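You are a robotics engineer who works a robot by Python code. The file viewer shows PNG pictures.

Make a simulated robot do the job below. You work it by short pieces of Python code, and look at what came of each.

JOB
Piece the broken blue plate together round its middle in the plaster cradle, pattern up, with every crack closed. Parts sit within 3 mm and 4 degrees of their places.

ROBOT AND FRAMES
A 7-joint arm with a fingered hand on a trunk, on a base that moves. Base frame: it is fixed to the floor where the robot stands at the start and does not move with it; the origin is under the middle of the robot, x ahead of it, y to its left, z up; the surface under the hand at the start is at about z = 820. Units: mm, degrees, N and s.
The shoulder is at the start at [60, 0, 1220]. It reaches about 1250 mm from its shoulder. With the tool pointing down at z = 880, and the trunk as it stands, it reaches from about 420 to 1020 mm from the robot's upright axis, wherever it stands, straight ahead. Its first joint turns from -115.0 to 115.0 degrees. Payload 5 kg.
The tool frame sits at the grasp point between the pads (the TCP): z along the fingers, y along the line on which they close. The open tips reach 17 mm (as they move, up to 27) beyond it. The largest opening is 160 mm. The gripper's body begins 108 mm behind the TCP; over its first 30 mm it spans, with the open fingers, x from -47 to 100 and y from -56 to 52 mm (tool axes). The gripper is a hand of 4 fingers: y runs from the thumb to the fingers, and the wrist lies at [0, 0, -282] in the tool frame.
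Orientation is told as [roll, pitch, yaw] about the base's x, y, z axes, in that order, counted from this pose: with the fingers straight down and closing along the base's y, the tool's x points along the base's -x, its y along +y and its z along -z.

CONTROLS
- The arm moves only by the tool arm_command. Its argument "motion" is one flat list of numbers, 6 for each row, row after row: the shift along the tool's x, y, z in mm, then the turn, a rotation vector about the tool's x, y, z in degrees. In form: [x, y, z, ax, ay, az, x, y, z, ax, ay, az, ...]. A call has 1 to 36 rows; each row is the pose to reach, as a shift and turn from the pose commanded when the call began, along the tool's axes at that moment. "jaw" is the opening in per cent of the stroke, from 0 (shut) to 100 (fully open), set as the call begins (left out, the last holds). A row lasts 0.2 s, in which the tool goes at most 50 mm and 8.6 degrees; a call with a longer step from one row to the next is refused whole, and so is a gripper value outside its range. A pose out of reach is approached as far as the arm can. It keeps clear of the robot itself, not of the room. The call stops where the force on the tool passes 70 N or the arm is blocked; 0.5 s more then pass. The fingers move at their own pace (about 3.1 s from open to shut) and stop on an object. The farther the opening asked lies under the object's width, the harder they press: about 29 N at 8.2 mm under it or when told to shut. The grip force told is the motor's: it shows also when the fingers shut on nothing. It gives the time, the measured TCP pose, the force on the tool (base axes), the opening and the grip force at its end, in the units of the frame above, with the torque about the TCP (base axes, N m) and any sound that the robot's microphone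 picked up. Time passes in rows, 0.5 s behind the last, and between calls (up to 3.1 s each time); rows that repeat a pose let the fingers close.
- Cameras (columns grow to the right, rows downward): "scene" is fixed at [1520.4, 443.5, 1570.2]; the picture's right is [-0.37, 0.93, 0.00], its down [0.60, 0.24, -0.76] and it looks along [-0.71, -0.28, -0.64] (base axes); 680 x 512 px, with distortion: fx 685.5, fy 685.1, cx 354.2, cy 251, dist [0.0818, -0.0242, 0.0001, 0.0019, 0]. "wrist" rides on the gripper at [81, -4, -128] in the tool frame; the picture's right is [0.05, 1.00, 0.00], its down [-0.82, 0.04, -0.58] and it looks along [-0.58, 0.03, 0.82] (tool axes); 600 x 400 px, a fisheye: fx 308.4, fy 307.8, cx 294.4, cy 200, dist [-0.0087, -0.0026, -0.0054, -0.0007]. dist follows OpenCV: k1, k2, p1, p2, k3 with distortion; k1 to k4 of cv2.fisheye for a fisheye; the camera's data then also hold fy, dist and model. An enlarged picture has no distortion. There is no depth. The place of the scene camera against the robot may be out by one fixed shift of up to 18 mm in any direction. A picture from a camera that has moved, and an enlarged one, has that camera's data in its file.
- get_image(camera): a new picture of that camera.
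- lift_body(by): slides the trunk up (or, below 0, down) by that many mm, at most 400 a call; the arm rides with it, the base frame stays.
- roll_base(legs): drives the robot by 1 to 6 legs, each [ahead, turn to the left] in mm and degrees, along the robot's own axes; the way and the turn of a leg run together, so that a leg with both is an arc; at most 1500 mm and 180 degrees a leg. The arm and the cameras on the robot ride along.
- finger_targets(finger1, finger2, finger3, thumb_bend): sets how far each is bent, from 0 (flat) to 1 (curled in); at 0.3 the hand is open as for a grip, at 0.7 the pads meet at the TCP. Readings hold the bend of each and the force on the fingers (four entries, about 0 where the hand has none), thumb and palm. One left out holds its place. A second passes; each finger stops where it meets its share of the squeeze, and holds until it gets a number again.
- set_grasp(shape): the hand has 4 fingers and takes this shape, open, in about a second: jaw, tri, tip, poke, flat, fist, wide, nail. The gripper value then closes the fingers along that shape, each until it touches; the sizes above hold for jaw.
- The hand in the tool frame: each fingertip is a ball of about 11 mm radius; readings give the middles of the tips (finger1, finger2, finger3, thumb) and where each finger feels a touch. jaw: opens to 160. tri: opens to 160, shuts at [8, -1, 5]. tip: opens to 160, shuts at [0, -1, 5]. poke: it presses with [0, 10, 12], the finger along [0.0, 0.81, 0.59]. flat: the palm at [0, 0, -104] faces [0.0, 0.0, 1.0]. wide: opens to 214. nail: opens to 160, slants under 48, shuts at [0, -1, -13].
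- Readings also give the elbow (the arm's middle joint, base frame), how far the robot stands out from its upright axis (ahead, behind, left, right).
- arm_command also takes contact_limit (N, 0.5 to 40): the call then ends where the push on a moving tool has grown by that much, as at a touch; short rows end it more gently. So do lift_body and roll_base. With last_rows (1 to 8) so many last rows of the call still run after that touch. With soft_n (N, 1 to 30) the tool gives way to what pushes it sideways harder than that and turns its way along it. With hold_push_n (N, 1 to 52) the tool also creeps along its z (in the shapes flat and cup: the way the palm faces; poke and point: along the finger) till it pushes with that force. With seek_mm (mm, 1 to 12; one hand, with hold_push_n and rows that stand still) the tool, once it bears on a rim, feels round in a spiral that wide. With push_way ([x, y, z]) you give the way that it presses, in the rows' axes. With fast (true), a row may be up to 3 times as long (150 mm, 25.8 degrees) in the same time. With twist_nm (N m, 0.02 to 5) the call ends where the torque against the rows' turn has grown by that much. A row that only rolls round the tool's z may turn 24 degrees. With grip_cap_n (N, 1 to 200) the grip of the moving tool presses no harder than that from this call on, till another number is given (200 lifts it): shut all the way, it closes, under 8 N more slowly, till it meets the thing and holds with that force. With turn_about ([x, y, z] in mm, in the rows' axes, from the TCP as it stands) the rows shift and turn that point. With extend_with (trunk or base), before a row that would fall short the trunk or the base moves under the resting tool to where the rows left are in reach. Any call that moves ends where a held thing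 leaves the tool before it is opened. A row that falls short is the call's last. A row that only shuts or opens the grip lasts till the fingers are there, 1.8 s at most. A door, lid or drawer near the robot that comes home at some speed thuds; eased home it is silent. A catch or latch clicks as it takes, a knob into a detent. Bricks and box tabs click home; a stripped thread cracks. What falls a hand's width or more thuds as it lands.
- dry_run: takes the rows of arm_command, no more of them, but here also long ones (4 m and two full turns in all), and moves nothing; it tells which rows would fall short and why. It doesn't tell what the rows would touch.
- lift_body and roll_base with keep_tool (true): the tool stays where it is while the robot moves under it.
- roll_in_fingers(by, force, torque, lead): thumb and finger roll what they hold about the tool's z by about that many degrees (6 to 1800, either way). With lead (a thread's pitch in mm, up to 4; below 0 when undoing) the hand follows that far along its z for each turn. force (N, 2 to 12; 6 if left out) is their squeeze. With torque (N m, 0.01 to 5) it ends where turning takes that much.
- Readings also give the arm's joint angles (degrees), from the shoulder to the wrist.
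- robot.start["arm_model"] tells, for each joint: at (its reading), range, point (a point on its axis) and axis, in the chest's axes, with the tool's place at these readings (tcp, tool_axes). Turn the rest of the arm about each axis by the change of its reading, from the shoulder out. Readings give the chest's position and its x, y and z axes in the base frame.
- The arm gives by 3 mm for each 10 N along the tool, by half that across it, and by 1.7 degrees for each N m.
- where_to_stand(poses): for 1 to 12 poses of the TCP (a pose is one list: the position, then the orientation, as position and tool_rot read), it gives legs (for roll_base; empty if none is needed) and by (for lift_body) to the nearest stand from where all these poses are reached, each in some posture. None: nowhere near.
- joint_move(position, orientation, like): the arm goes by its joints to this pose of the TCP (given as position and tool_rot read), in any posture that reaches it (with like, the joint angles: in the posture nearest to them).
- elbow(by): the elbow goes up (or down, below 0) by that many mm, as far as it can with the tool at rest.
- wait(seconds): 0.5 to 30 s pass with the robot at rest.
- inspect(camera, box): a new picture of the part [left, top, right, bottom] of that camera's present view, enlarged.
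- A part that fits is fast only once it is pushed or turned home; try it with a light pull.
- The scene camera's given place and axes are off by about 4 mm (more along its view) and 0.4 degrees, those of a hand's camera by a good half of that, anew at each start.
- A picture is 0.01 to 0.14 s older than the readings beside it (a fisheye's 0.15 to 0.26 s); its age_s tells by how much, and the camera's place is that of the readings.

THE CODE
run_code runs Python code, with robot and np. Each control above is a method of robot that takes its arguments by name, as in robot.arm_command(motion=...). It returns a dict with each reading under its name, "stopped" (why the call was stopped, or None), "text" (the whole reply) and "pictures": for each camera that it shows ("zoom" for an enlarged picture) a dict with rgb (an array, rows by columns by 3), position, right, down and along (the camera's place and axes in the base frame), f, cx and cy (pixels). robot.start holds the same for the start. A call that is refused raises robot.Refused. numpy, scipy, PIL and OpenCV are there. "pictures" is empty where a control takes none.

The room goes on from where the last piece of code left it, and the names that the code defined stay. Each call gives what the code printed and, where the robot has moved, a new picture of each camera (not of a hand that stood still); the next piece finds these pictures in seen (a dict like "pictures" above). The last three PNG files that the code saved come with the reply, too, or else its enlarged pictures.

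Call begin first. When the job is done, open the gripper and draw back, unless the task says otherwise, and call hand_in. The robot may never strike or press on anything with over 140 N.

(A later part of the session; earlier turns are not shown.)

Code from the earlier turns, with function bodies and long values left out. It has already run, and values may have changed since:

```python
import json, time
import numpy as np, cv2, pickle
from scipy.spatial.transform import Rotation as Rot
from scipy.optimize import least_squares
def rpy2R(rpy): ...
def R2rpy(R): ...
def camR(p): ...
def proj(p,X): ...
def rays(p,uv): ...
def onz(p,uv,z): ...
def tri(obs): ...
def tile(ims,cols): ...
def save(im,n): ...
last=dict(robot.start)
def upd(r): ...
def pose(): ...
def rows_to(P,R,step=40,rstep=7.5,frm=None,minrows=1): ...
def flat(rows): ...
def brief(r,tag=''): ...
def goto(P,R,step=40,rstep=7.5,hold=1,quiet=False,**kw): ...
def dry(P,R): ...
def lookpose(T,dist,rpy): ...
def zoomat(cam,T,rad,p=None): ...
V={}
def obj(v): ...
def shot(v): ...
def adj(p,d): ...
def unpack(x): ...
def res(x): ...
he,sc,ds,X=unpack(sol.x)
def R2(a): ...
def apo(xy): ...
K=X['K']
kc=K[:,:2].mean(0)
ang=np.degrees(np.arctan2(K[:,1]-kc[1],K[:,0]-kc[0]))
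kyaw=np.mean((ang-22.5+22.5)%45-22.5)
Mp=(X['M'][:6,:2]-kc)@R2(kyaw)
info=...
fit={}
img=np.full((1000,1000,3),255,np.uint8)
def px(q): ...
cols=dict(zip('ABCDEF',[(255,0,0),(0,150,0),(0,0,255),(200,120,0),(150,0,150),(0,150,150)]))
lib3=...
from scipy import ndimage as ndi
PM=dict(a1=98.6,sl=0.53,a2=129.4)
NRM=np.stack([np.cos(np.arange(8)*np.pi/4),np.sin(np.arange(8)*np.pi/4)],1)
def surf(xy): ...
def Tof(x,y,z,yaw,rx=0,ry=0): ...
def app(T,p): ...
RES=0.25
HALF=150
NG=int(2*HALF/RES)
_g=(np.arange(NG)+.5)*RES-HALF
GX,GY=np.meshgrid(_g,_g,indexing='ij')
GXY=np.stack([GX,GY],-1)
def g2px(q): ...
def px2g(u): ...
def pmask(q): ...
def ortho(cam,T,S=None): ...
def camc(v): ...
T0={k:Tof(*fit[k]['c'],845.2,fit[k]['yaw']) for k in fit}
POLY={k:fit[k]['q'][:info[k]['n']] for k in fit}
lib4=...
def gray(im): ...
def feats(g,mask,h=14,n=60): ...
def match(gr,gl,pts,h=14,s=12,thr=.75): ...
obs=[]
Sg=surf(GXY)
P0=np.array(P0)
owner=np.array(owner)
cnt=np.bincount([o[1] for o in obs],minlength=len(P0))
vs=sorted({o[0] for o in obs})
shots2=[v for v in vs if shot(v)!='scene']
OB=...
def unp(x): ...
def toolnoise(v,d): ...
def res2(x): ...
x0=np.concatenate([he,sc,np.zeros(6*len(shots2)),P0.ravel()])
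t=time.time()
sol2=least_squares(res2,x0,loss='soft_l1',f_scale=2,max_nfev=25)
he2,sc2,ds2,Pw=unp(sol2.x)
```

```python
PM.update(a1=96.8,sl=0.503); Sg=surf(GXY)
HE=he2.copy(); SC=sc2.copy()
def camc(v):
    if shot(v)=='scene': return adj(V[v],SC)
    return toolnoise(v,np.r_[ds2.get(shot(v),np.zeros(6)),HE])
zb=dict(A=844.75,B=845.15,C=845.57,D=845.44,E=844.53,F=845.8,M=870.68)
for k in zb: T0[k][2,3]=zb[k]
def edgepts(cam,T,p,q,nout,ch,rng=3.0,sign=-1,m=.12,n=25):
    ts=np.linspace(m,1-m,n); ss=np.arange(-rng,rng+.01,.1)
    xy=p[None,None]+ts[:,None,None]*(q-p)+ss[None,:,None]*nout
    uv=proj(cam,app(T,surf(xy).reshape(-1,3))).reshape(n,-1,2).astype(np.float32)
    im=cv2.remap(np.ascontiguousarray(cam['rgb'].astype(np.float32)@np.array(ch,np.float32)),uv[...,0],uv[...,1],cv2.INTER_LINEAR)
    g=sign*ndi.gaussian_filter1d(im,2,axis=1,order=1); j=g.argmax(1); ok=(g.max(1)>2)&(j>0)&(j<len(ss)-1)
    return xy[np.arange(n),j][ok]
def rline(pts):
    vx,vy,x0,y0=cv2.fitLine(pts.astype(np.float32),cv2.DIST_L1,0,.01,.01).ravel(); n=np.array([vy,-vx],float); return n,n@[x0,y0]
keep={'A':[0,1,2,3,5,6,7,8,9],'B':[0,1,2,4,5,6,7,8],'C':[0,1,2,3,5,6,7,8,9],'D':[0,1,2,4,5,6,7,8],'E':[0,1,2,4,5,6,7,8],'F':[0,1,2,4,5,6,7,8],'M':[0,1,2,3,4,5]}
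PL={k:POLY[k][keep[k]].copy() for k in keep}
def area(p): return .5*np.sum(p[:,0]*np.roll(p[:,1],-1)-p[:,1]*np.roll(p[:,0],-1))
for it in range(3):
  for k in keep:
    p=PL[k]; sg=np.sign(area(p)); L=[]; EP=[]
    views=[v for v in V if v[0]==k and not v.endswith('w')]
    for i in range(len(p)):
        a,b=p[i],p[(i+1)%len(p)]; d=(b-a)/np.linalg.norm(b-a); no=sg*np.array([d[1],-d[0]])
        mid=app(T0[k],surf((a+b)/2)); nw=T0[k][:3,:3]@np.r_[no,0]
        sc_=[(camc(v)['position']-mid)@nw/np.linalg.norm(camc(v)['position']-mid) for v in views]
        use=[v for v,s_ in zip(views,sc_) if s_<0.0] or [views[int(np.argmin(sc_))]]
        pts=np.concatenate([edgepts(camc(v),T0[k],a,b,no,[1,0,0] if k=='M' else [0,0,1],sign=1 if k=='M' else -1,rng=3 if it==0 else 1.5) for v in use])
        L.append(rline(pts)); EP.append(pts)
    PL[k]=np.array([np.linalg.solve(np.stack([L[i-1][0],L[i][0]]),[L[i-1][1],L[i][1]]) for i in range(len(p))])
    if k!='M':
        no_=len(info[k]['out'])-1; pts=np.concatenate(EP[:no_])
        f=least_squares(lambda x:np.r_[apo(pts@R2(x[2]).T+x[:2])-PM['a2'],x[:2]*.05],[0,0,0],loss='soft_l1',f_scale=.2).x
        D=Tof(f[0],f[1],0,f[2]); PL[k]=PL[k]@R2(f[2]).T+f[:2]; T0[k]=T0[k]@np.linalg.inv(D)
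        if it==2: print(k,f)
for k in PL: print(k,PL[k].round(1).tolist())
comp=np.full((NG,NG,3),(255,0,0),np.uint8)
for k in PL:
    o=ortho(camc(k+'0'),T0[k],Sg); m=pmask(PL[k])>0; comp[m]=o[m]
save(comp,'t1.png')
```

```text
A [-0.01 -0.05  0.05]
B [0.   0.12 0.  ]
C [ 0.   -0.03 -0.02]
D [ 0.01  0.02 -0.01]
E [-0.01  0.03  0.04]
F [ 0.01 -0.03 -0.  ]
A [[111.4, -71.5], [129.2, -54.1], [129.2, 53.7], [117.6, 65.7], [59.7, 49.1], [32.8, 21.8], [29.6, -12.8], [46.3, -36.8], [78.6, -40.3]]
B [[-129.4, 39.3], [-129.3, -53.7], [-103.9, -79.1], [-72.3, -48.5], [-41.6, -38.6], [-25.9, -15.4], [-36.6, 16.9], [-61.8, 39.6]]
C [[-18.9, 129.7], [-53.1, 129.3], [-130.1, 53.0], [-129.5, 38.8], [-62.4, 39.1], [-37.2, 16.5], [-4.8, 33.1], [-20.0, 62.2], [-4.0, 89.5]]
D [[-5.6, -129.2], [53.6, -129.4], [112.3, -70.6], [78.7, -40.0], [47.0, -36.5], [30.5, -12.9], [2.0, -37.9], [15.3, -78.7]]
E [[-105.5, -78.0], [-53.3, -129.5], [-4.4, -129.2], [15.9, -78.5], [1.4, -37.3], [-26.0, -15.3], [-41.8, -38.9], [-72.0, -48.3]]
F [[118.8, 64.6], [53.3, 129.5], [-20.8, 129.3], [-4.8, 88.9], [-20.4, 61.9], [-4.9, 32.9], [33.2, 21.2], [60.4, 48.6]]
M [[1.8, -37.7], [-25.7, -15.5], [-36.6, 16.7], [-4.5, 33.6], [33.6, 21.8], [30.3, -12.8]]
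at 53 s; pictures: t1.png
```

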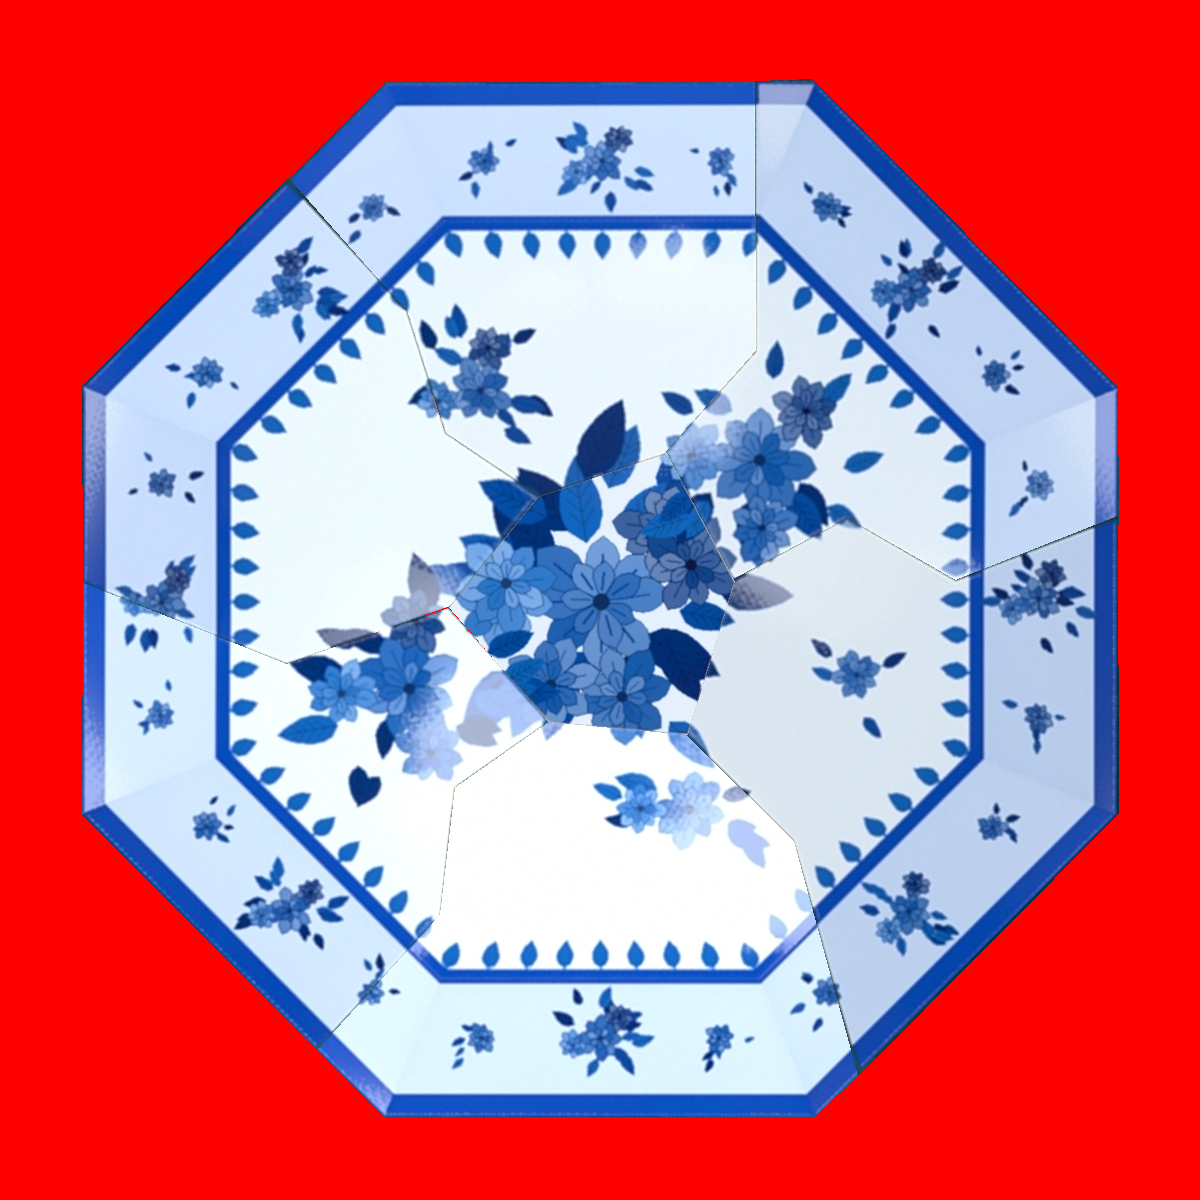

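```python
PM.update(a1=97.4,sl=0.503,a2=130.0); Sg=surf(GXY)
CONE={'A':5,'F':53,'C':129.5,'B':188,'E':242.5,'D':296.5}
for k in 'ABCDEF':
    u=np.array([np.cos(np.radians(CONE[k])),np.sin(np.radians(CONE[k]))])*0.65
    PL[k]=PL[k]+u; T0[k]=T0[k]@np.linalg.inv(Tof(u[0],u[1],0,0))
REF={}
for k in PL:
    REF[k]=[]
    for v in (k+'0',k+'1'):
        g=gray(ortho(camc(v),T0[k],Sg)); REF[k].append((g,feats(g,pmask(PL[k]),h=12,n=70)))
lib5=r'''
def cal(p):
    q=adj(p,SC if p['cam']=='scene' else HE); return q
def bbox_ortho(cam,T,k,pad=60):
    u=g2px(PL[k]); u0,v0=np.maximum(0,u.min(0).astype(int)-pad); u1,v1=np.minimum(NG,u.max(0).astype(int)+pad)
    g=np.zeros((NG,NG),np.float32); g[v0:v1,u0:u1]=gray(ortho(cam,T,Sg[v0:v1,u0:u1])); return g
def dT(x,c):
    D=np.eye(4); D[:3,:3]=Rot.from_rotvec(x[3:6],degrees=True).as_matrix(); D[:3,3]=x[:3]+c-D[:3,:3]@c; return D
def corr(k,T,cam,s):
    gl=bbox_ortho(cam,T,k); A=[];B=[]
    for g,pts in REF[k]:
        m=match(g,gl,pts,h=12,s=s,thr=.8)
        if len(m): A.append(surf(px2g(pts[m[:,0].astype(int)]))); B.append(proj(cam,app(T,surf(px2g(m[:,1:3])))))
    return (np.concatenate(A),np.concatenate(B)) if A else (np.zeros((0,3)),np.zeros((0,2)))
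def locate(k,T,cams,dof=(0,1,2,3,4,5),ss=(36,16,6,4),verb=True):
    c=np.r_[PL[k].mean(0),0]; dof=list(dof)
    for s in ss:
        C=[corr(k,T,cam,s) for cam in cams]
        n=sum(len(a) for a,b in C)
        if n<6: print('locate failed',k,n); return None
        def f(y):
            x=np.zeros(6); x[dof]=y; Tn=T@dT(x,c)
            return np.concatenate([(proj(cam,app(Tn,a))-b).ravel() for cam,(a,b) in zip(cams,C) if len(a)]+[y*.02])
        y=np.zeros(len(dof))
        for fs in ((8,2) if s>10 else (.5,)): so=least_squares(f,y,loss='cauchy',f_scale=fs); y=so.x
        x=np.zeros(6); x[dof]=y; T=T@dT(x,c)
    if verb: print('  loc',k,'n',[len(a) for a,b in C],'med px',np.median(np.abs(so.fun)).round(2))
    return T
def cen(k): 
    p=PL[k]; q=np.roll(p,-1,0); w=p[:,0]*q[:,1]-p[:,1]*q[:,0]; return np.r_[((p+q)*w[:,None]).sum(0)/(3*w.sum()),0]
def rel(k,T,Tref):
    D=np.linalg.inv(Tref)@T; c=cen(k); d=app(D,c)-c; a=np.radians(CONE.get(k,0)); U=np.array([[np.cos(a),np.sin(a),0],[-np.sin(a),np.cos(a),0],[0,0,1]])
    return np.r_[U@d,U@Rot.from_matrix(D[:3,:3]).as_rotvec(degrees=True)]
def overlay(cam,Ts,col=(255,0,0)):
    im=cam['rgb'].copy()
    for k,T in Ts.items():
        p=PL[k]; q=np.concatenate([np.linspace(p[i],p[(i+1)%len(p)],12) for i in range(len(p))])
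        cv2.polylines(im,[(proj(cam,app(T,surf(q)))*16).round().astype(np.int32)],True,col,1,cv2.LINE_AA,4)
    return im
'''
open('lib5.py','w').write(lib5); exec(lib5)
t=time.time()
for k in 'ABCDEFM':
    T=locate(k,T0[k],[camc(k+'s')]); print(k,rel(k,T,T0[k]),cen(k),abs(area(PL[k])))
print(time.time()-t)
pickle.dump((V,PL,T0,REF,HE,SC,PM),open('model.pkl','wb'))
r=goto([800,200,1020],rpy2R([0,0,15]),hold=3)
ims=[]
for j in (75,62,50):
    r=upd(robot.arm_command(motion=[0]*6*5,jaw=j)); print(j,r['gripper_width'],r['bend'],r['fingertips'],r['position'])
    ims.append(zoomat('scene',np.array(r['position'])+[0,0,45],85)['rgb'])
save(tile(ims,3),'t1.png')
```

```text
loc A n [131] med px 0.28
A [-1.29 -0.57 -0.85 -0.09 -0.68 -0.03] [87.81  1.86  0.  ] 9593.406036848948
  loc B n [123] med px 0.19
B [-0.42 -0.07  0.72 -0.25 -0.52 -0.03] [-86.38 -10.71   0.  ] 8858.175542354327
  loc C n [137] med px 0.31
C [-0.22 -0.16  0.01  0.11 -0.7   0.03] [-56.52  73.32   0.  ] 8448.633258284814
  loc D n [137] med px 0.31
D [-0.2  -0.14 -0.    0.18 -0.68 -0.01] [ 46.87 -78.07   0.  ] 7925.1732934708425
  loc E n [118] med px 0.54
E [-1.24 -0.76 -1.4  -0.2  -0.83  0.05] [-37.04 -79.93   0.  ] 8429.809196833641
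  loc F n [133] med px 0.29
F [-0.52 -0.33 -0.55  0.33 -0.8  -0.02] [36.56 80.2   0.  ] 9357.668576518998
  loc M n [108] med px 0.03
M [ 0.64 -0.07  0.59 -0.02 -0.06  0.05] [0.39 1.38 0.  ] 3290.1665673869134
6.381628751754761
 pos [800.5, 196.8, 1019.1] rot [-0.3, 0.0, 14.5] F [-0.1, 0.1, 0.5] w 160.1 gf 0.0 ff [0.0, 0.0, 0.0, 0.0, 0.1, 0.0]  
75 118.6 [0.4, 0.4, 0.4, 0.41] [[29.9, 71.4, 7.0], [0.1, 71.1, 7.1], [-30.7, 71.0, 6.0], [0.0, -71.3, 4.3]] [800.6, 196.4, 1019.3]
62 98.7 [0.45, 0.45, 0.45, 0.45] [[30.4, 59.9, 6.1], [0.0, 59.4, 6.0], [-29.5, 59.9, 5.8], [-0.6, -63.3, 3.9]] [800.6, 196.4, 1019.2]
50 79.1 [0.5, 0.5, 0.5, 0.5] [[28.9, 50.2, 5.7], [0.6, 49.3, 5.7], [-29.6, 50.1, 5.9], [0.3, -51.9, 4.3]] [800.6, 196.4, 1019.3]
at 61 s; pictures: scene, wrist
```

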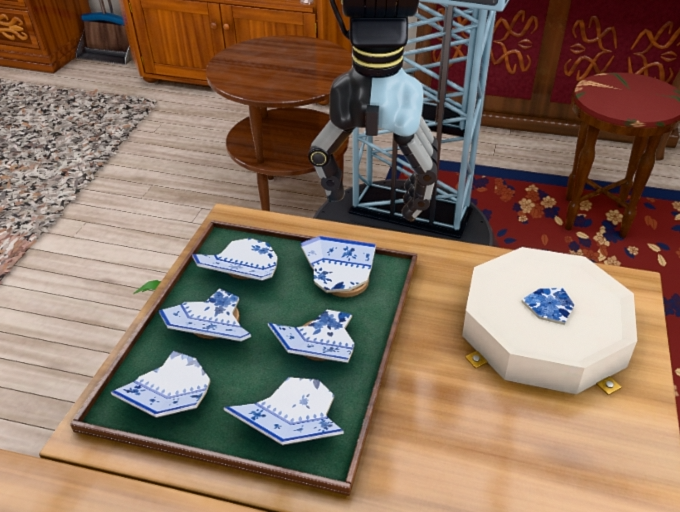

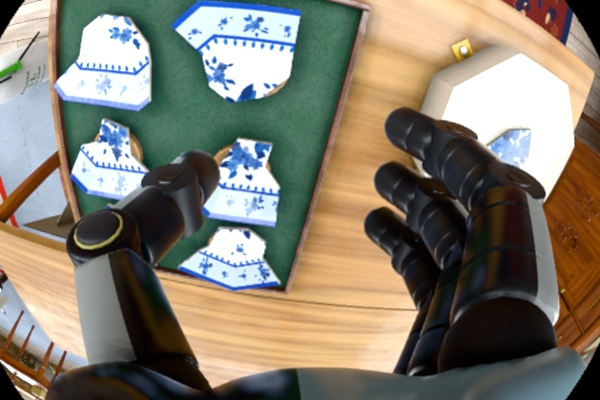

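```python
def mkref():
    global Sg
    Sg=surf(GXY)
    for k in PL:
        REF[k]=[]
        for v in (k+'0',k+'1'):
            g=gray(ortho(camc(v),T0[k],Sg)); REF[k].append((g,feats(g,pmask(PL[k]),h=12,n=70)))
# triangulate rim and floor features again in the present shard frames
AA=[];ZZ=[]
for k in 'ABCDEF':
    sel=(owner==k)&(cnt>=3); q=app(np.linalg.inv(T0[k]),Pw[sel]); a=apo(q[:,:2]); rr=a>103
    AA+=list(a[rr]); ZZ+=list(q[rr,2]); pf=np.polyfit(a[rr],q[rr,2],1); print(k,pf,-pf[1]/pf[0], np.median(q[rr,2]-0.503*(a[rr]-97.4)))
pf=np.polyfit(AA,ZZ,1); print(pf,-pf[1]/pf[0])
for a1 in (97.0,97.4,98.0,98.6):
    PM['a1']=a1; mkref()
    print(a1,[rel(k,locate(k,T0[k],[camc(k+'s')],ss=(8,4),verb=False),T0[k])[4].round(2) for k in 'ABCDEF'])
save(tile([i[:,100:580] for i in ims],3),'t1.png')
```

```text
A [  0.5  -48.33] 95.93457118480505 0.7734644120050209
B [  0.5  -48.27] 95.75683139770284 0.8082888331573861
C [  0.5  -48.21] 96.02804121266324 0.6707885893054968
D [  0.5  -48.16] 96.01964907154151 0.6840607948658413
E [  0.5  -48.12] 95.74166821864847 0.8218442959634067
F [  0.51 -48.52] 96.00582758181807 0.7437683740801777
[  0.5  -47.88] 95.80215335798735
97.0 [np.float64(-0.51), np.float64(-0.34), np.float64(-0.5), np.float64(-0.51), np.float64(-0.64), np.float64(-0.6)]
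97.4 [np.float64(-0.69), np.float64(-0.04), np.float64(-0.69), np.float64(-0.68), np.float64(-0.81), np.float64(-0.81)]
98.0 [np.float64(-0.09), np.float64(-0.02), np.float64(-0.15), np.float64(-0.22), np.float64(-1.28), np.float64(-1.1)]
98.6 [np.float64(-0.09), np.float64(0.0), np.float64(-0.09), np.float64(-0.17), np.float64(-0.28), np.float64(-1.33)]
at 61 s; pictures: t1.png
```

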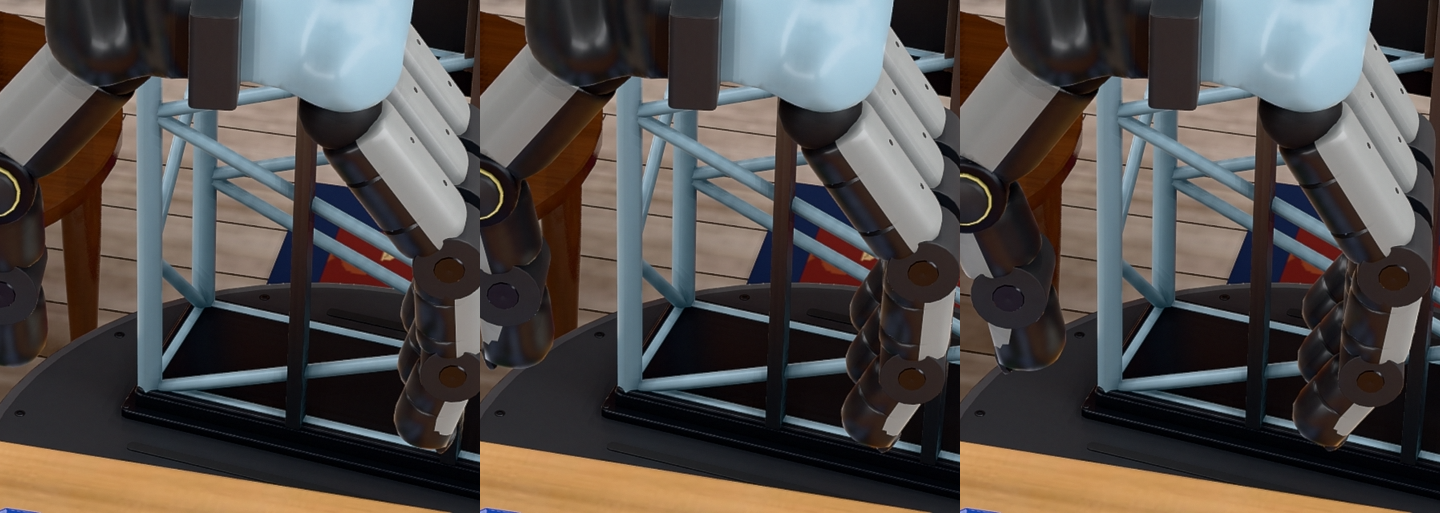

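```python
PM.update(a1=95.9,sl=0.502); mkref()
print([rel(k,locate(k,T0[k],[camc(k+'s')],ss=(8,4),verb=False),T0[k]).round(2) for k in 'ABCDEF'])
pickle.dump((V,PL,T0,REF,HE,SC,PM),open('model.pkl','wb'))
r=upd(robot.roll_base(legs=[[120,0]])); print(r['text'])
lib6=r'''
def pdist(p,x):
    q=np.roll(p,-1,0); d=q-p; t=np.clip(((x-p)*d).sum(1)/(d*d).sum(1),0,1); return np.linalg.norm(p+t[:,None]*d-x,axis=1).min()
INNER={'A':(5,6),'B':(5,6),'C':(5,6),'D':(5,6),'E':(4,5),'F':(5,6)}
GP={'A':(0,.55),'B':(183,.4),'C':(132,.58),'D':(310,.58),'E':(247.5,.5),'F':(67.5,.45)}
def grasp(k,ht=1.0,hf=15.5):
    ang,t=GP[k]; a,b=PL[k][list(INNER[k])]; pt=a+t*(b-a); d=(b-a)/np.linalg.norm(b-a); n=np.array([d[1],-d[0]]); n*=np.sign(n@pt)
    th=pt-11*n; u=np.array([np.cos(np.radians(ang)),np.sin(np.radians(ang))]); w=np.array([-u[1],u[0]]); L=[]
    for o in(30,0,-30):
        s=170.
        while pdist(PL[k],th+o*w+s*u)>11: s-=.1
        L.append(s)
    Lm=max(L); dz=hf-ht; D=np.hypot(Lm,dz); rho=np.arctan2(dz,Lm)+np.arcsin(2/D)
    y=np.r_[u*np.cos(rho),np.sin(rho)]; z=np.r_[u*np.sin(rho),-np.cos(rho)]; x=np.cross(y,z)
    G=np.eye(4); G[:3,:3]=np.stack([x,y,z],1); G[:3,3]=np.r_[th,ht]-G[:3,:3]@[0,-D/2-1,4]
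    return G,D-22,L,(cen(k)[:2]-th)@w
def Ttool(): 
    T=np.eye(4); T[:3,3],T[:3,:3]=pose(); return T
def gotoT(T,**kw): return goto(T[:3,3],T[:3,:3],**kw)
def up(T,h): T=T.copy(); T[2,3]+=h; return T
def jawof(w): return float(np.clip(w/160*100,0,100))
'''
open('lib6.py','w').write(lib6); exec(lib6)
for k in 'ABCDEF':
    G,w,L,off=grasp(k); T=T0[k]@G; Tc=T0['M']@G
    print(k,round(w,1),np.round(L,1),round(off,1),T[:3,3],R2rpy(T[:3,:3]),Tc[:3,3],R2rpy(Tc[:3,:3]),dry(T[:3,3],T[:3,:3]).split('\n')[0][:100])
```

```text
[array([-0.7 , -0.32, -0.66, -0.05, -0.04, -0.03]), array([-0.6 , -0.08,  0.56,  0.04, -0.  , -0.  ]), array([-0.04, -0.05, -0.09, -0.03,  0.01, -0.01]), array([ 0.12,  0.08,  0.11, -0.05, -0.04,  0.01]), array([-0.22, -0.13, -0.29,  0.  , -0.16, -0.02]), array([ 0.15,  0.1 ,  0.25,  0.07, -0.04,  0.  ])]
time: 62.1
position: [920.0, 195.6, 1019.6]
tool_rot: [-0.3, 0.0, 15.0]
contact_force: [-0.3, 0.1, -0.1]
ft_torque: [0.0, 0.04, -0.03]
gripper_width: 79.1
grip_force: 0.2
shape: jaw
bend: [0.5, 0.5, 0.5, 0.5]
finger forces: [0.1, 0.0, 0.0, 0.0, 0.0, 0.0]
fingertips: [[28.9, 50.2, 5.7], [0.6, 49.3, 5.7], [-29.6, 50.1, 5.9], [0.3, -51.9, 4.3]]
joint angles: [-8.0, 44.4, 10.7, 84.5, -10.0, 52.0, -83.2]
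elbow: [550.5, 62.2, 1548.5]
trunk travel left (down, up): [-575.0, 415.0]
robot x, y, heading: [119.8, -1.9, 0.1]
stands out: [865.0, 310.0, 350.0, 350.0]
chest position: [120.5, -0.6, 1224.9]
chest axes: [[1.0, 0.0001, -0.0005], [-0.0001, 1.0, -0.0001], [0.0005, 0.0001, 1.0]]
A 98.9 [120. 120. 120.] -2.0 [812.72 -13.43 858.09] [  7.84   0.   -86.47] [846.95 462.52 884.02] [  7.84   0.   -83.48] every row is in reach
B 101.2 [122.3 120.7 119.2] 8.1 [776.05 138.8  858.49] [  7.69   0.   101.17] [685.87 437.95 884.02] [ 7.69  0.   99.52] every row is in reach
C 99.6 [117.9 119.3 120.7] -6.0 [939.69   4.71 858.91] [  7.79  -0.   -84.86] [705.77 504.88 884.02] [ 7.79  0.   48.52] every row is in reach
D 103.9 [119.9 122.5 125.1] -7.0 [920.54 169.89 858.78] [  7.52   0.   -86.22] [821.67 387.42 884.02] [   7.52    0.   -133.48] every row is in reach
E 111.2 [120.2 132.4 121.8] -5.4 [1071.82   19.9   857.87] [  7.11   0.   -75.09] [744.89 366.71 884.02] [  7.11   0.   164.02] every row is in reach
F 110.3 [121.  131.5 119.4] -1.2 [1053.26  182.74  859.14] [  7.16   0.   -79.55] [792.39 531.72 884.02] [  7.16   0.   -15.98] every row is in reach
at 62 s; pictures: scene, wrist
```

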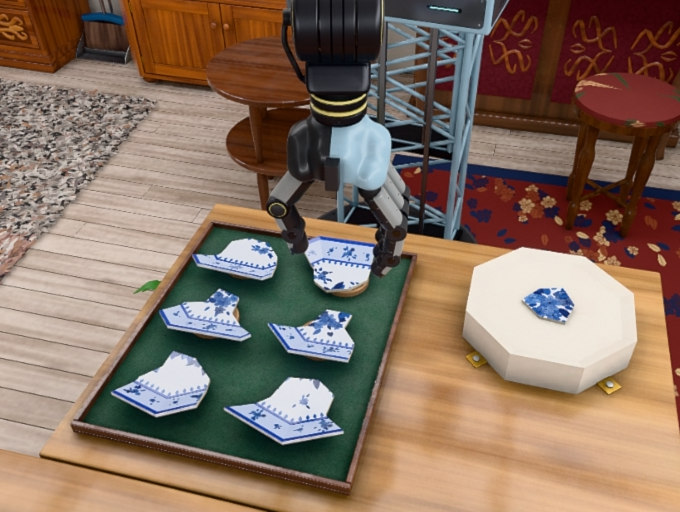

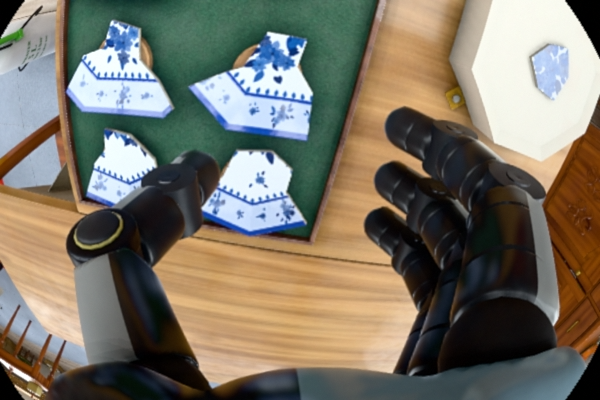

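```python
lib7=r'''
def look(k,T,rad=None,cam='wrist',p=None):
    c=app(T,cen(k)); return cal(zoomat(cam,c,rad or (75 if k!='M' else 45),p=p))
def tooldelta(Tg):
    D=np.linalg.inv(Ttool())@Tg; return np.r_[D[:3,3],Rot.from_matrix(D[:3,:3]).as_rotvec(degrees=True)]
def tips_world(): return app(Ttool(),np.array(last['fingertips']))
def drawtips(im,cam):
    for p in tips_world():
        uv=proj(cam,p)[0]; d=(p-cam['position'])@cam['along']; cv2.circle(im,(int(uv[0]*16),int(uv[1]*16)),int(16*11*cam['f']/d),(255,255,0),1,cv2.LINE_AA,4)
    return im
'''
open('lib7.py','w').write(lib7); exec(lib7)
k='A'; G,w,L,off=grasp(k); Tg=T0[k]@G
gotoT(up(Tg,120),jaw=jawof(w+16)); gotoT(up(Tg,40),step=20,hold=3)
c=look(k,T0[k]); T=locate(k,T0[k],[c]); print(rel(k,T,T0[k])); print(tooldelta(T@G))
save(drawtips(overlay(c,{k:T}),c),'t1.png')
```

```text
pos [811.7, -12.0, 980.2] rot [7.9, 0.1, -86.5] F [-0.7, -0.5, 0.1] w 111.0 gf 0.0 ff [0.1, 0.1, 0.1, 0.0, 0.1, 0.1]  
 pos [813.3, -13.0, 897.9] rot [7.8, 0.1, -86.3] F [0.4, 0.9, -0.7] w 111.0 gf 0.0 ff [0.0, 0.0, 0.0, 0.1, 0.0, 0.1]  
  loc A n [132] med px 0.05
[ 0.25  1.04 -0.32 -0.07 -0.1  -0.14]
[ 0.63 -5.9  39.71 -0.15 -0.2   0.29]
at 67 s; pictures: scene, wrist, t1.png
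```

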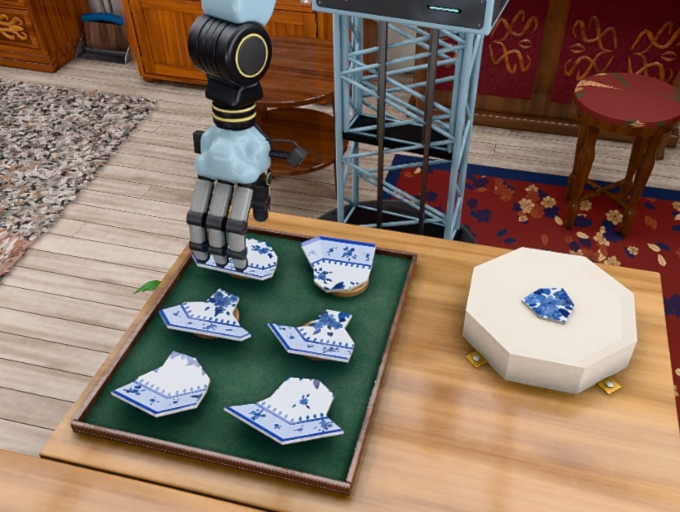

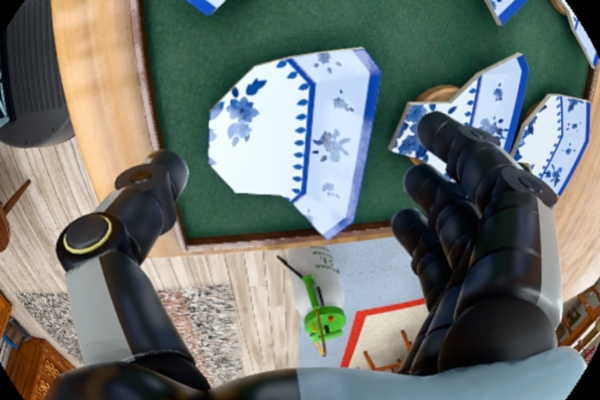

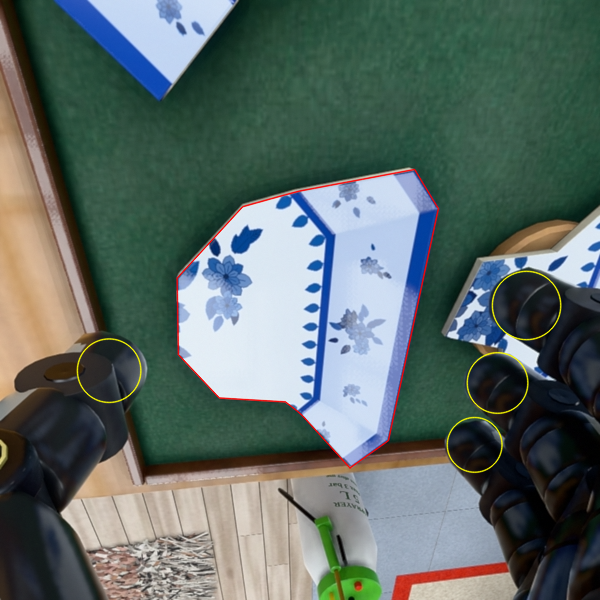

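```python
lib6=lib6.replace('th=pt-11*n','th=pt-13*n').replace('D-22','D-24').replace('ht=1.0','ht=2.0'); open('lib6.py','w').write(lib6); exec(lib6)
G,w,L,off=grasp(k); Tg=T@G; print(w)
r=upd(robot.arm_command(motion=[0]*12,jaw=jawof(w+17)))
gotoT(up(Tg,0),step=5,hold=3,contact_limit=4)
c=look(k,T); T=locate(k,T,[c]); print(rel(k,T,T0[k])); print(tooldelta(T@G))
print(app(np.linalg.inv(T),tips_world()))
cs=look(k,T,cam='scene')
save(tile([drawtips(overlay(c,{k:T}),c),cs['rgb']],2),'t1.png')
```

```text
98.74465365139397
 pos [812.0, -16.6, 860.0] rot [7.5, -0.1, -86.8] F [-0.4, -0.4, 0.7] w 115.0 gf 0.1 ff [0.0, 0.0, 0.0, 0.0, 0.0, 0.0]  
  loc A n [129] med px 0.06
[ 0.16 -0.73 -0.09 -0.13 -0.04  0.01]
[ 2.62 -0.03  1.52  0.2   0.02 -0.34]
[[148.24  30.79  17.4 ]
 [148.1    0.99  17.9 ]
 [148.58 -28.81  17.47]
 [ 10.67   1.92   2.25]]
at 70 s; pictures: scene, wrist, t1.png
```

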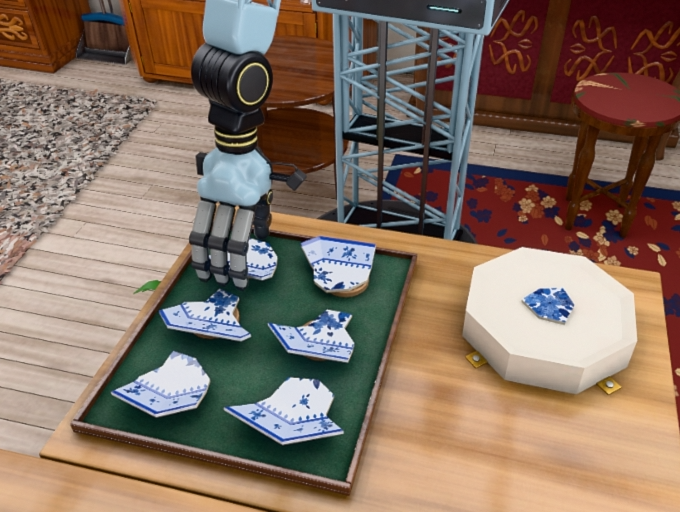

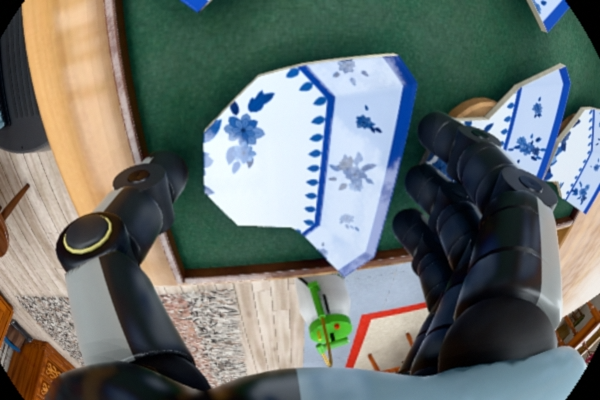

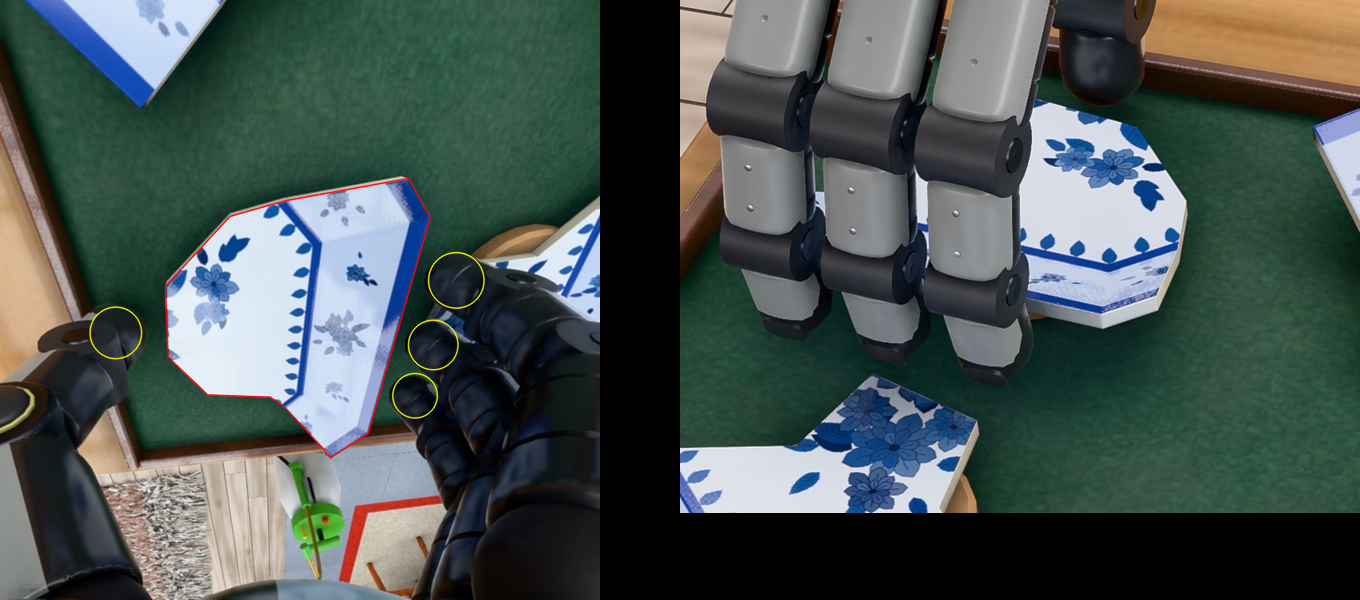

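```python
def nudge(d,hold=3,n=1,**kw):
    d=np.asarray(d,float); rows=[list(d*(i+1)/n) for i in range(n)]+[list(d)]*hold
    return upd(robot.arm_command(motion=flat(rows),**kw))
d=tooldelta(T@G); brief(nudge(d))
c=look(k,T); T=locate(k,T,[c]); print(rel(k,T,T0[k])); print(tooldelta(T@G))
r=nudge(np.zeros(6),hold=8,jaw=jawof(w-25),grip_cap_n=10); print(r['text'])
c=look(k,T); T1=locate(k,T,[c]); print(rel(k,T1,T)); print(tooldelta(T1@G))
print(app(np.linalg.inv(T1),tips_world()))
save(drawtips(overlay(c,{k:T1}),c),'t1.png')
```

```text
pos [811.5, -13.9, 857.9] rot [6.9, -0.3, -86.3] F [0.3, -0.2, -0.3] w 115.0 gf 0.1 ff [0.1, 0.1, 0.0, 0.0, 0.0, 0.0]  
  loc A n [131] med px 0.07
[ 1.54  0.02 -1.12 -0.11 -0.04 -0.02]
[ 0.75  1.77  0.66 -0.39  0.17  0.21]
time: 73.9
position: [811.6, -13.8, 858.4]
tool_rot: [6.8, -0.3, -86.3]
contact_force: [0.6, -0.2, 2.1]
mean force: [0.32, 0.17, 1.07]
ft_torque: [0.05, 0.11, 0.0]
gripper_width: 91.9
grip_force: 9.7
shape: jaw
bend: [0.48, 0.48, 0.48, 0.47]
finger forces: [3.6, 3.7, 3.7, 0.0, 10.0, 0.1]
fingertips: [[29.8, 55.2, 5.8], [-0.6, 55.8, 6.0], [-29.8, 55.3, 6.5], [-0.3, -61.6, 5.3]]
touch: [[29.8, 45.8, 5.4], [-0.2, 46.3, 5.2], [-30.0, 46.6, 4.5], [-0.4, -52.4, 7.1]]
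joint angles: [-4.8, 45.1, -7.6, 112.5, 19.7, 16.7, -22.6]
elbow: [561.4, 25.6, 1543.4]
joints allow a turn about the tool's z of: [240.0, -230.0]
trunk travel left (down, up): [-575.0, 415.0]
robot x, y, heading: [119.3, -1.9, 0.1]
stands out: [777.0, 310.0, 350.0, 350.0]
chest position: [119.2, -0.1, 1223.5]
chest axes: [[1.0, 0.0003, -0.0001], [-0.0003, 1.0, -0.0001], [0.0001, 0.0001, 1.0]]
  loc A n [133] med px 0.07
[-5.16  0.84  0.57  0.01 -0.4   0.28]
[ 1.01 -3.62 -0.   -0.89  0.25 -0.06]
[[139.29  32.72  14.46]
 [139.86   2.32  14.46]
 [139.37 -26.88  14.03]
 [ 23.1    2.75   2.16]]
at 74 s; pictures: scene, wrist, t1.png
```

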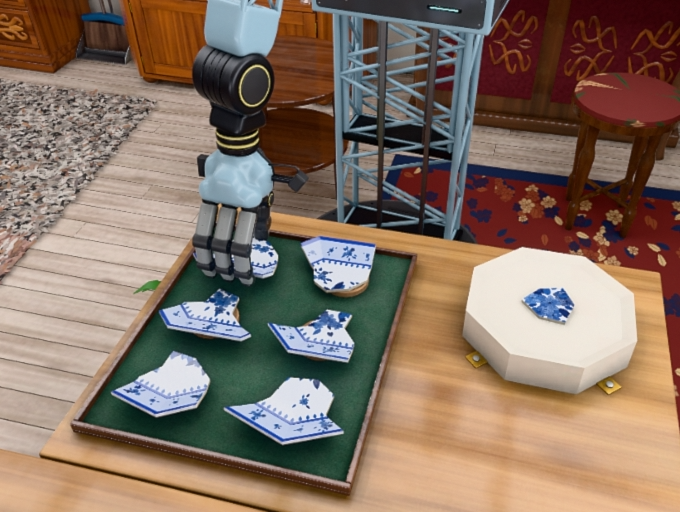

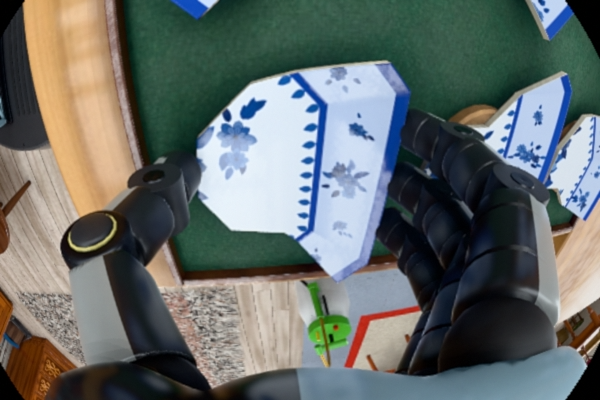

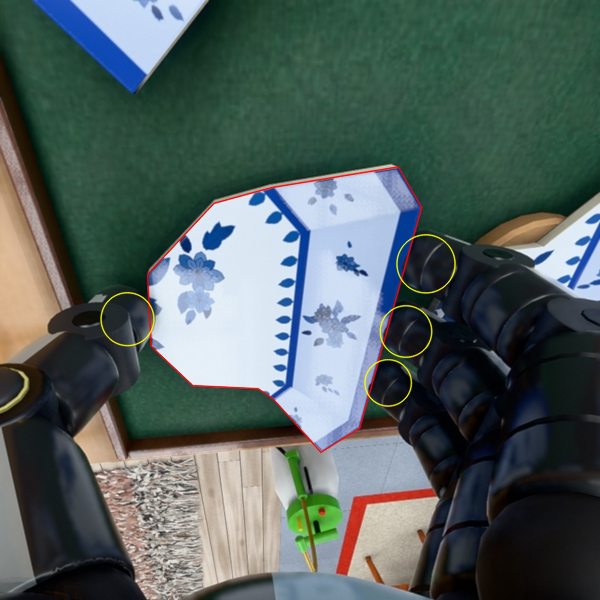

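```python
H0=np.linalg.inv(Ttool())@T1
gotoT(up(Ttool(),15),step=3,hold=3)
c=look(k,Ttool()@H0); T2=locate(k,Ttool()@H0,[c]); print(rel(k,T2,Ttool()@H0))
gotoT(up(Ttool(),85),step=12,hold=4)
c=look(k,Ttool()@H0); T2=locate(k,Ttool()@H0,[c]); print(rel(k,T2,Ttool()@H0)); H=np.linalg.inv(Ttool())@T2
print(app(np.linalg.inv(T2),tips_world()),last['mean force'],last['touch'])
```

```text
pos [812.0, -12.5, 872.9] rot [6.9, -0.3, -86.3] F [-0.4, 0.3, -1.9] w 91.6 gf 9.4 ff [3.2, 3.4, 3.4, 0.0, 9.4, 0.1]  
  loc A n [132] med px 0.06
[-2.32 -0.46 -0.06 -0.03 -0.54  0.03]
 pos [810.7, -12.9, 959.7] rot [6.9, -0.3, -86.3] F [-0.3, 0.2, -0.9] w 91.6 gf 9.9 ff [3.2, 3.4, 3.3, 0.1, 9.0, 0.0]  
  loc A n [132] med px 0.07
[-1.22 -0.05 -0.71 -0.06 -0.64 -0.01]
[[139.23  32.98  14.83]
 [140.15   2.88  14.35]
 [138.99 -27.02  14.57]
 [ 24.35   2.89   3.58]] [0.32, 0.11, -1.22] [[29.9, 46.1, 6.4], [0.5, 45.7, 6.3], [-29.7, 46.0, 5.8], [-0.9, -53.3, 8.6]]
at 79 s; pictures: scene, wrist, 167_zoom.png, 170_zoom.png
```

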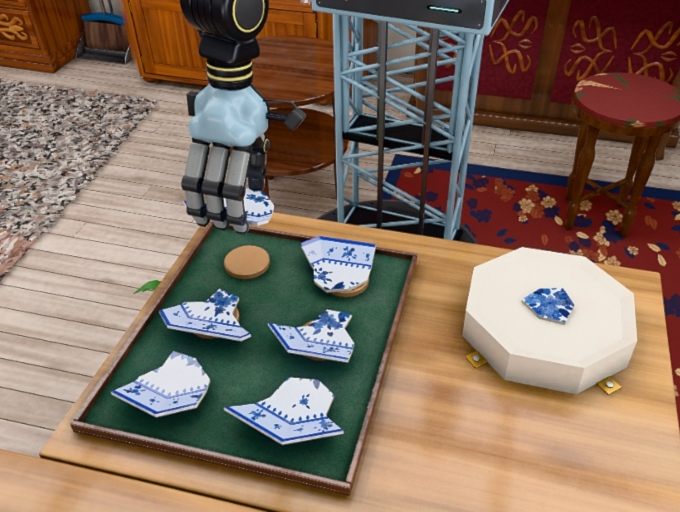

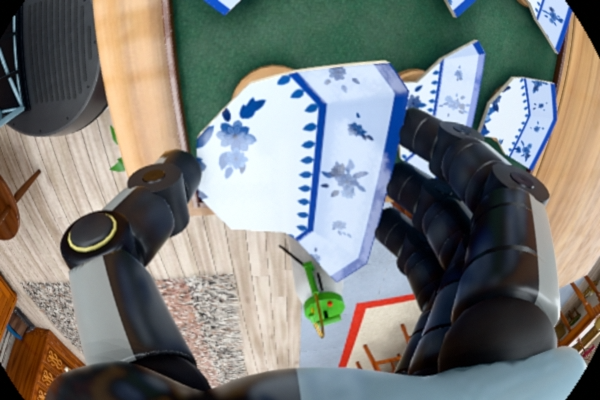

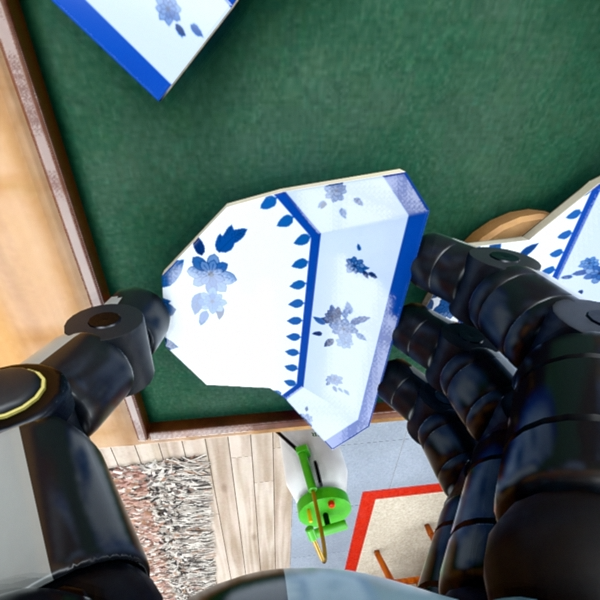

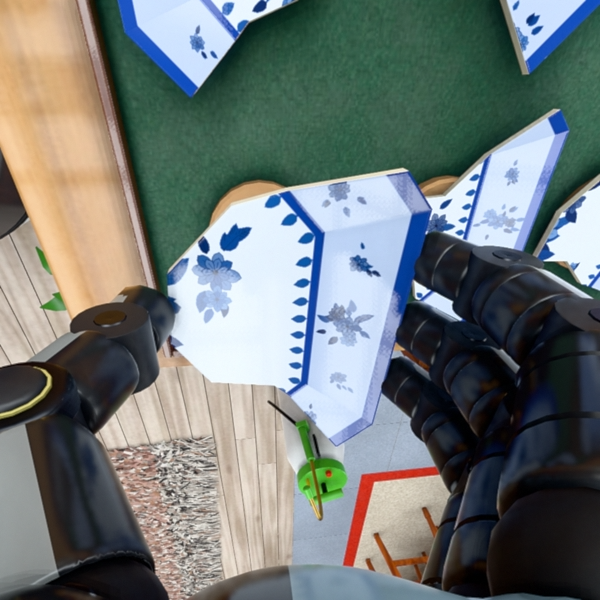

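```python
def Tcam(p): T=np.eye(4); T[:3,:3]=camR(p); T[:3,3]=p['position']; return T
Ms=[]
for v,p in V.items():
    if p['cam']=='wrist':
        Tt=np.eye(4); Tt[:3,3],Tt[:3,:3]=p['tcp']; Ms.append(np.linalg.inv(Tt)@Tcam(p))
Ms=np.array(Ms); print(Ms[:,:3,3].mean(0),Ms[:,:3,3].std(0))
MOUNT=np.eye(4); MOUNT[:3,3]=np.median(Ms[:,:3,3],0); MOUNT[:3,:3]=Rot.from_matrix(Ms[:,:3,:3]).mean().as_matrix()
Dh=np.eye(4); Dh[:3,3]=HE[:3]; Dh[:3,:3]=Rot.from_rotvec(HE[3:],degrees=True).as_matrix(); MOUNTC=MOUNT@Dh
lib8=r'''
def toolof(c): return Tcam(c)@np.linalg.inv(MOUNTC)
def under(k):
    m=pmask(PL[k])[::3,::3]>0; p=surf(GXY[::3,::3][m]); p[:,2]-=5; return p
UN={k:under(k) for k in 'ABCDEF'}
def clear(k,D):
    p=app(D,UN[k]); a=apo(p[:,:2]); s=a<=112; return (p[s,2]-(-5+PM['sl']*np.maximum(0,a[s]-PM['a1']))).min()
def relpose(k,H,tips,delta=5,side=0,gap=.4,rt=12.5):
    th=app(np.linalg.inv(H),tips[3]); a=np.radians(CONE[k]); u=np.array([np.cos(a),np.sin(a),0]); w=np.array([-u[1],u[0],0])
    g=np.radians(GP[k][0]); ax=np.array([-np.sin(g),np.cos(g),0]); pin=np.r_[PL[k][list(INNER[k])].mean(0),-2.5]
    for tilt in np.arange(0,14,.1):
        D=dT(np.r_[delta*u+side*w,ax*tilt],pin); D[2,3]+=rt+gap-app(D,th)[2]
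        if clear(k,D)<gap: break
    return D,tilt
def both(k,H,TM,rad=95,others={}):
    Tk=Ttool()@H; c=cal(zoomat('wrist',.62*app(Tk,cen(k))+.38*TM[:3,3],rad)); Tt=toolof(c)
    Tk=locate(k,Tt@H,[c]); Tm=locate('M',TM,[c],dof=(0,1,2,5))
    return c,Tt,Tk,Tm
'''
open('lib8.py','w').write(lib8); exec(lib8)
TM=T0['M'].copy()
D,tilt=relpose(k,H,np.array(last['fingertips'])); print(tilt,rel(k,D,np.eye(4)))
Tg=TM@D@np.linalg.inv(H); print(Tg[:3,3],R2rpy(Tg[:3,:3]))
gotoT(up(Tg,70),step=25,rstep=4); gotoT(up(Tg,20),step=10,hold=4)
c,Tt,Tk,Tm=both(k,H,TM); print('inhand change',rel(k,Tk,Tt@H)); print('M',rel('M',Tm,TM)); print('shard vs target',rel(k,Tk,Tm@D))
save(overlay(c,{k:Tk,'M':Tm}),'t1.png')
```

```text
[  80.76   -4.26 -128.49] [0.86 1.09 0.73]
4.5 [ 5.02 -0.    4.35  0.39  4.48  0.  ]
[857.14 463.44 890.18] [  1.21  -0.25 -83.55]
 pos [824.5, 135.7, 961.2] rot [5.5, -0.2, -85.4] F [0.0, -0.3, -0.5] w 69.6 gf 10.0 ff [0.1, 0.0, 0.0, 0.0, 0.0, 0.1] STOP stopped in row 8: the held thing left the tool; the commanded pose is now the measured one
 pos [858.4, 463.2, 911.2] rot [1.3, -0.4, -83.4] F [0.9, 0.0, -0.3] w 72.9 gf 0.0 ff [0.0, 0.0, 0.0, 0.1, 0.0, 0.1]  
  loc A n [6] med px 0.05
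  loc M n [66] med px 0.07
inhand change [  1.59   1.26   6.69  17.66 -38.39  16.25]
M [-0.63 -0.37  0.01  0.    0.    0.08]
shard vs target [  0.59  -0.61  27.21  17.4  -38.4   16.4 ]
at 89 s; pictures: scene, wrist, t1.png
```

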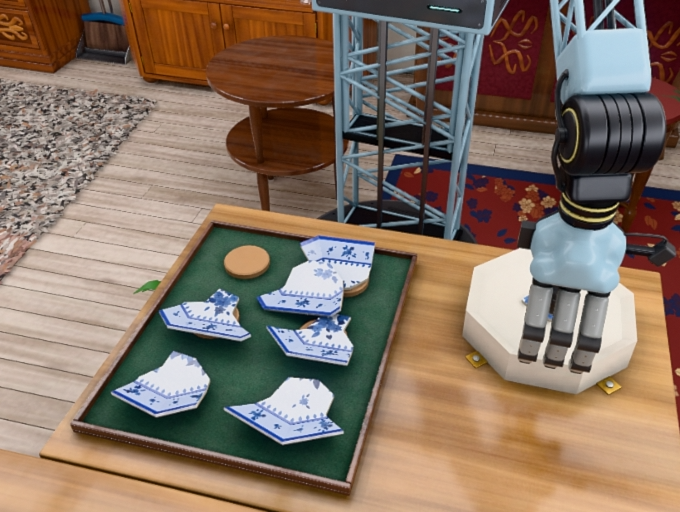

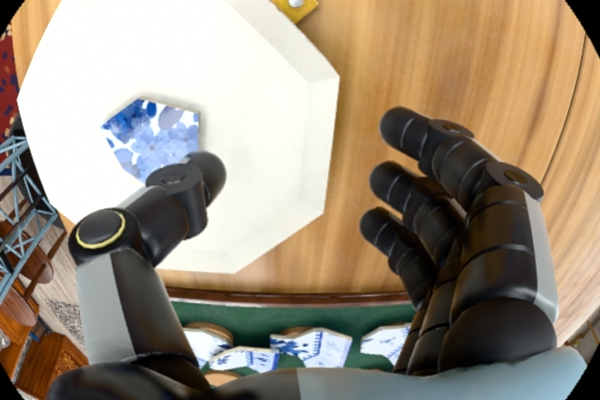

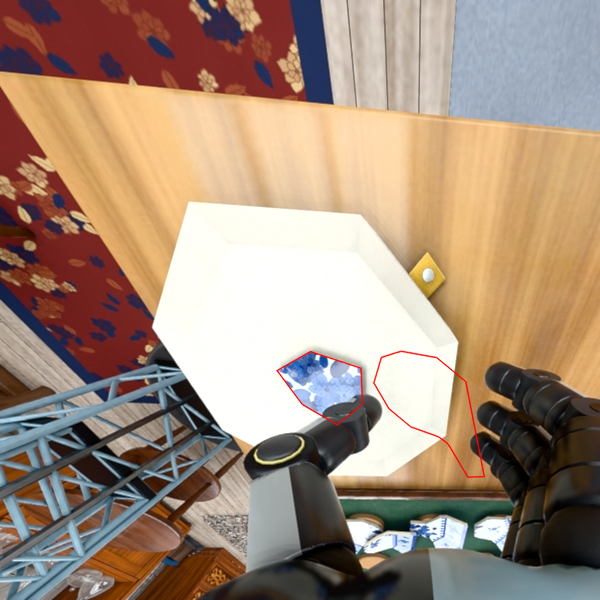

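```python
class Halt(Exception): pass
_goto=goto
def goto(P,R,allow=False,**kw):
    r=_goto(P,R,**kw)
    if r['stopped'] and not allow: raise Halt(r['stopped'])
    return r
gotoT(up(Ttool(),90))
cs=cal(zoomat('scene',[850,125,855],110))
TA_g=None
P,R=lookpose([850,115,860],290,[0,15,-90]); goto(P,R,hold=3,jaw=100)
c=cal(zoomat('wrist',[850,115,860],100))
save(tile([cs['rgb'],c['rgb']],2),'t1.png')
for kk in 'BD':
    T=locate(kk,T0[kk],[cs]); 
    if T is not None: print(kk,rel(kk,T,T0[kk]))
```

```text
pos [859.4, 463.4, 1000.5] rot [1.3, -0.4, -83.4] F [-0.2, -0.6, 0.1] w 72.8 gf 0.1 ff [0.0, 0.1, 0.0, 0.0, 0.0, 0.0]  
 pos [843.8, 167.7, 988.0] rot [0.0, 15.1, -89.8] F [-0.4, -0.9, -0.1] w 160.1 gf 0.1 ff [0.0, 0.0, 0.1, 0.0, 0.0, 0.0]  
  loc B n [81] med px 0.06
B [2.04 0.29 0.39 0.21 0.11 1.82]
  loc D n [135] med px 0.07
D [ 5.27  1.58  0.11 -0.05 -0.05  0.27]
at 92 s; pictures: scene, wrist, t1.png
```

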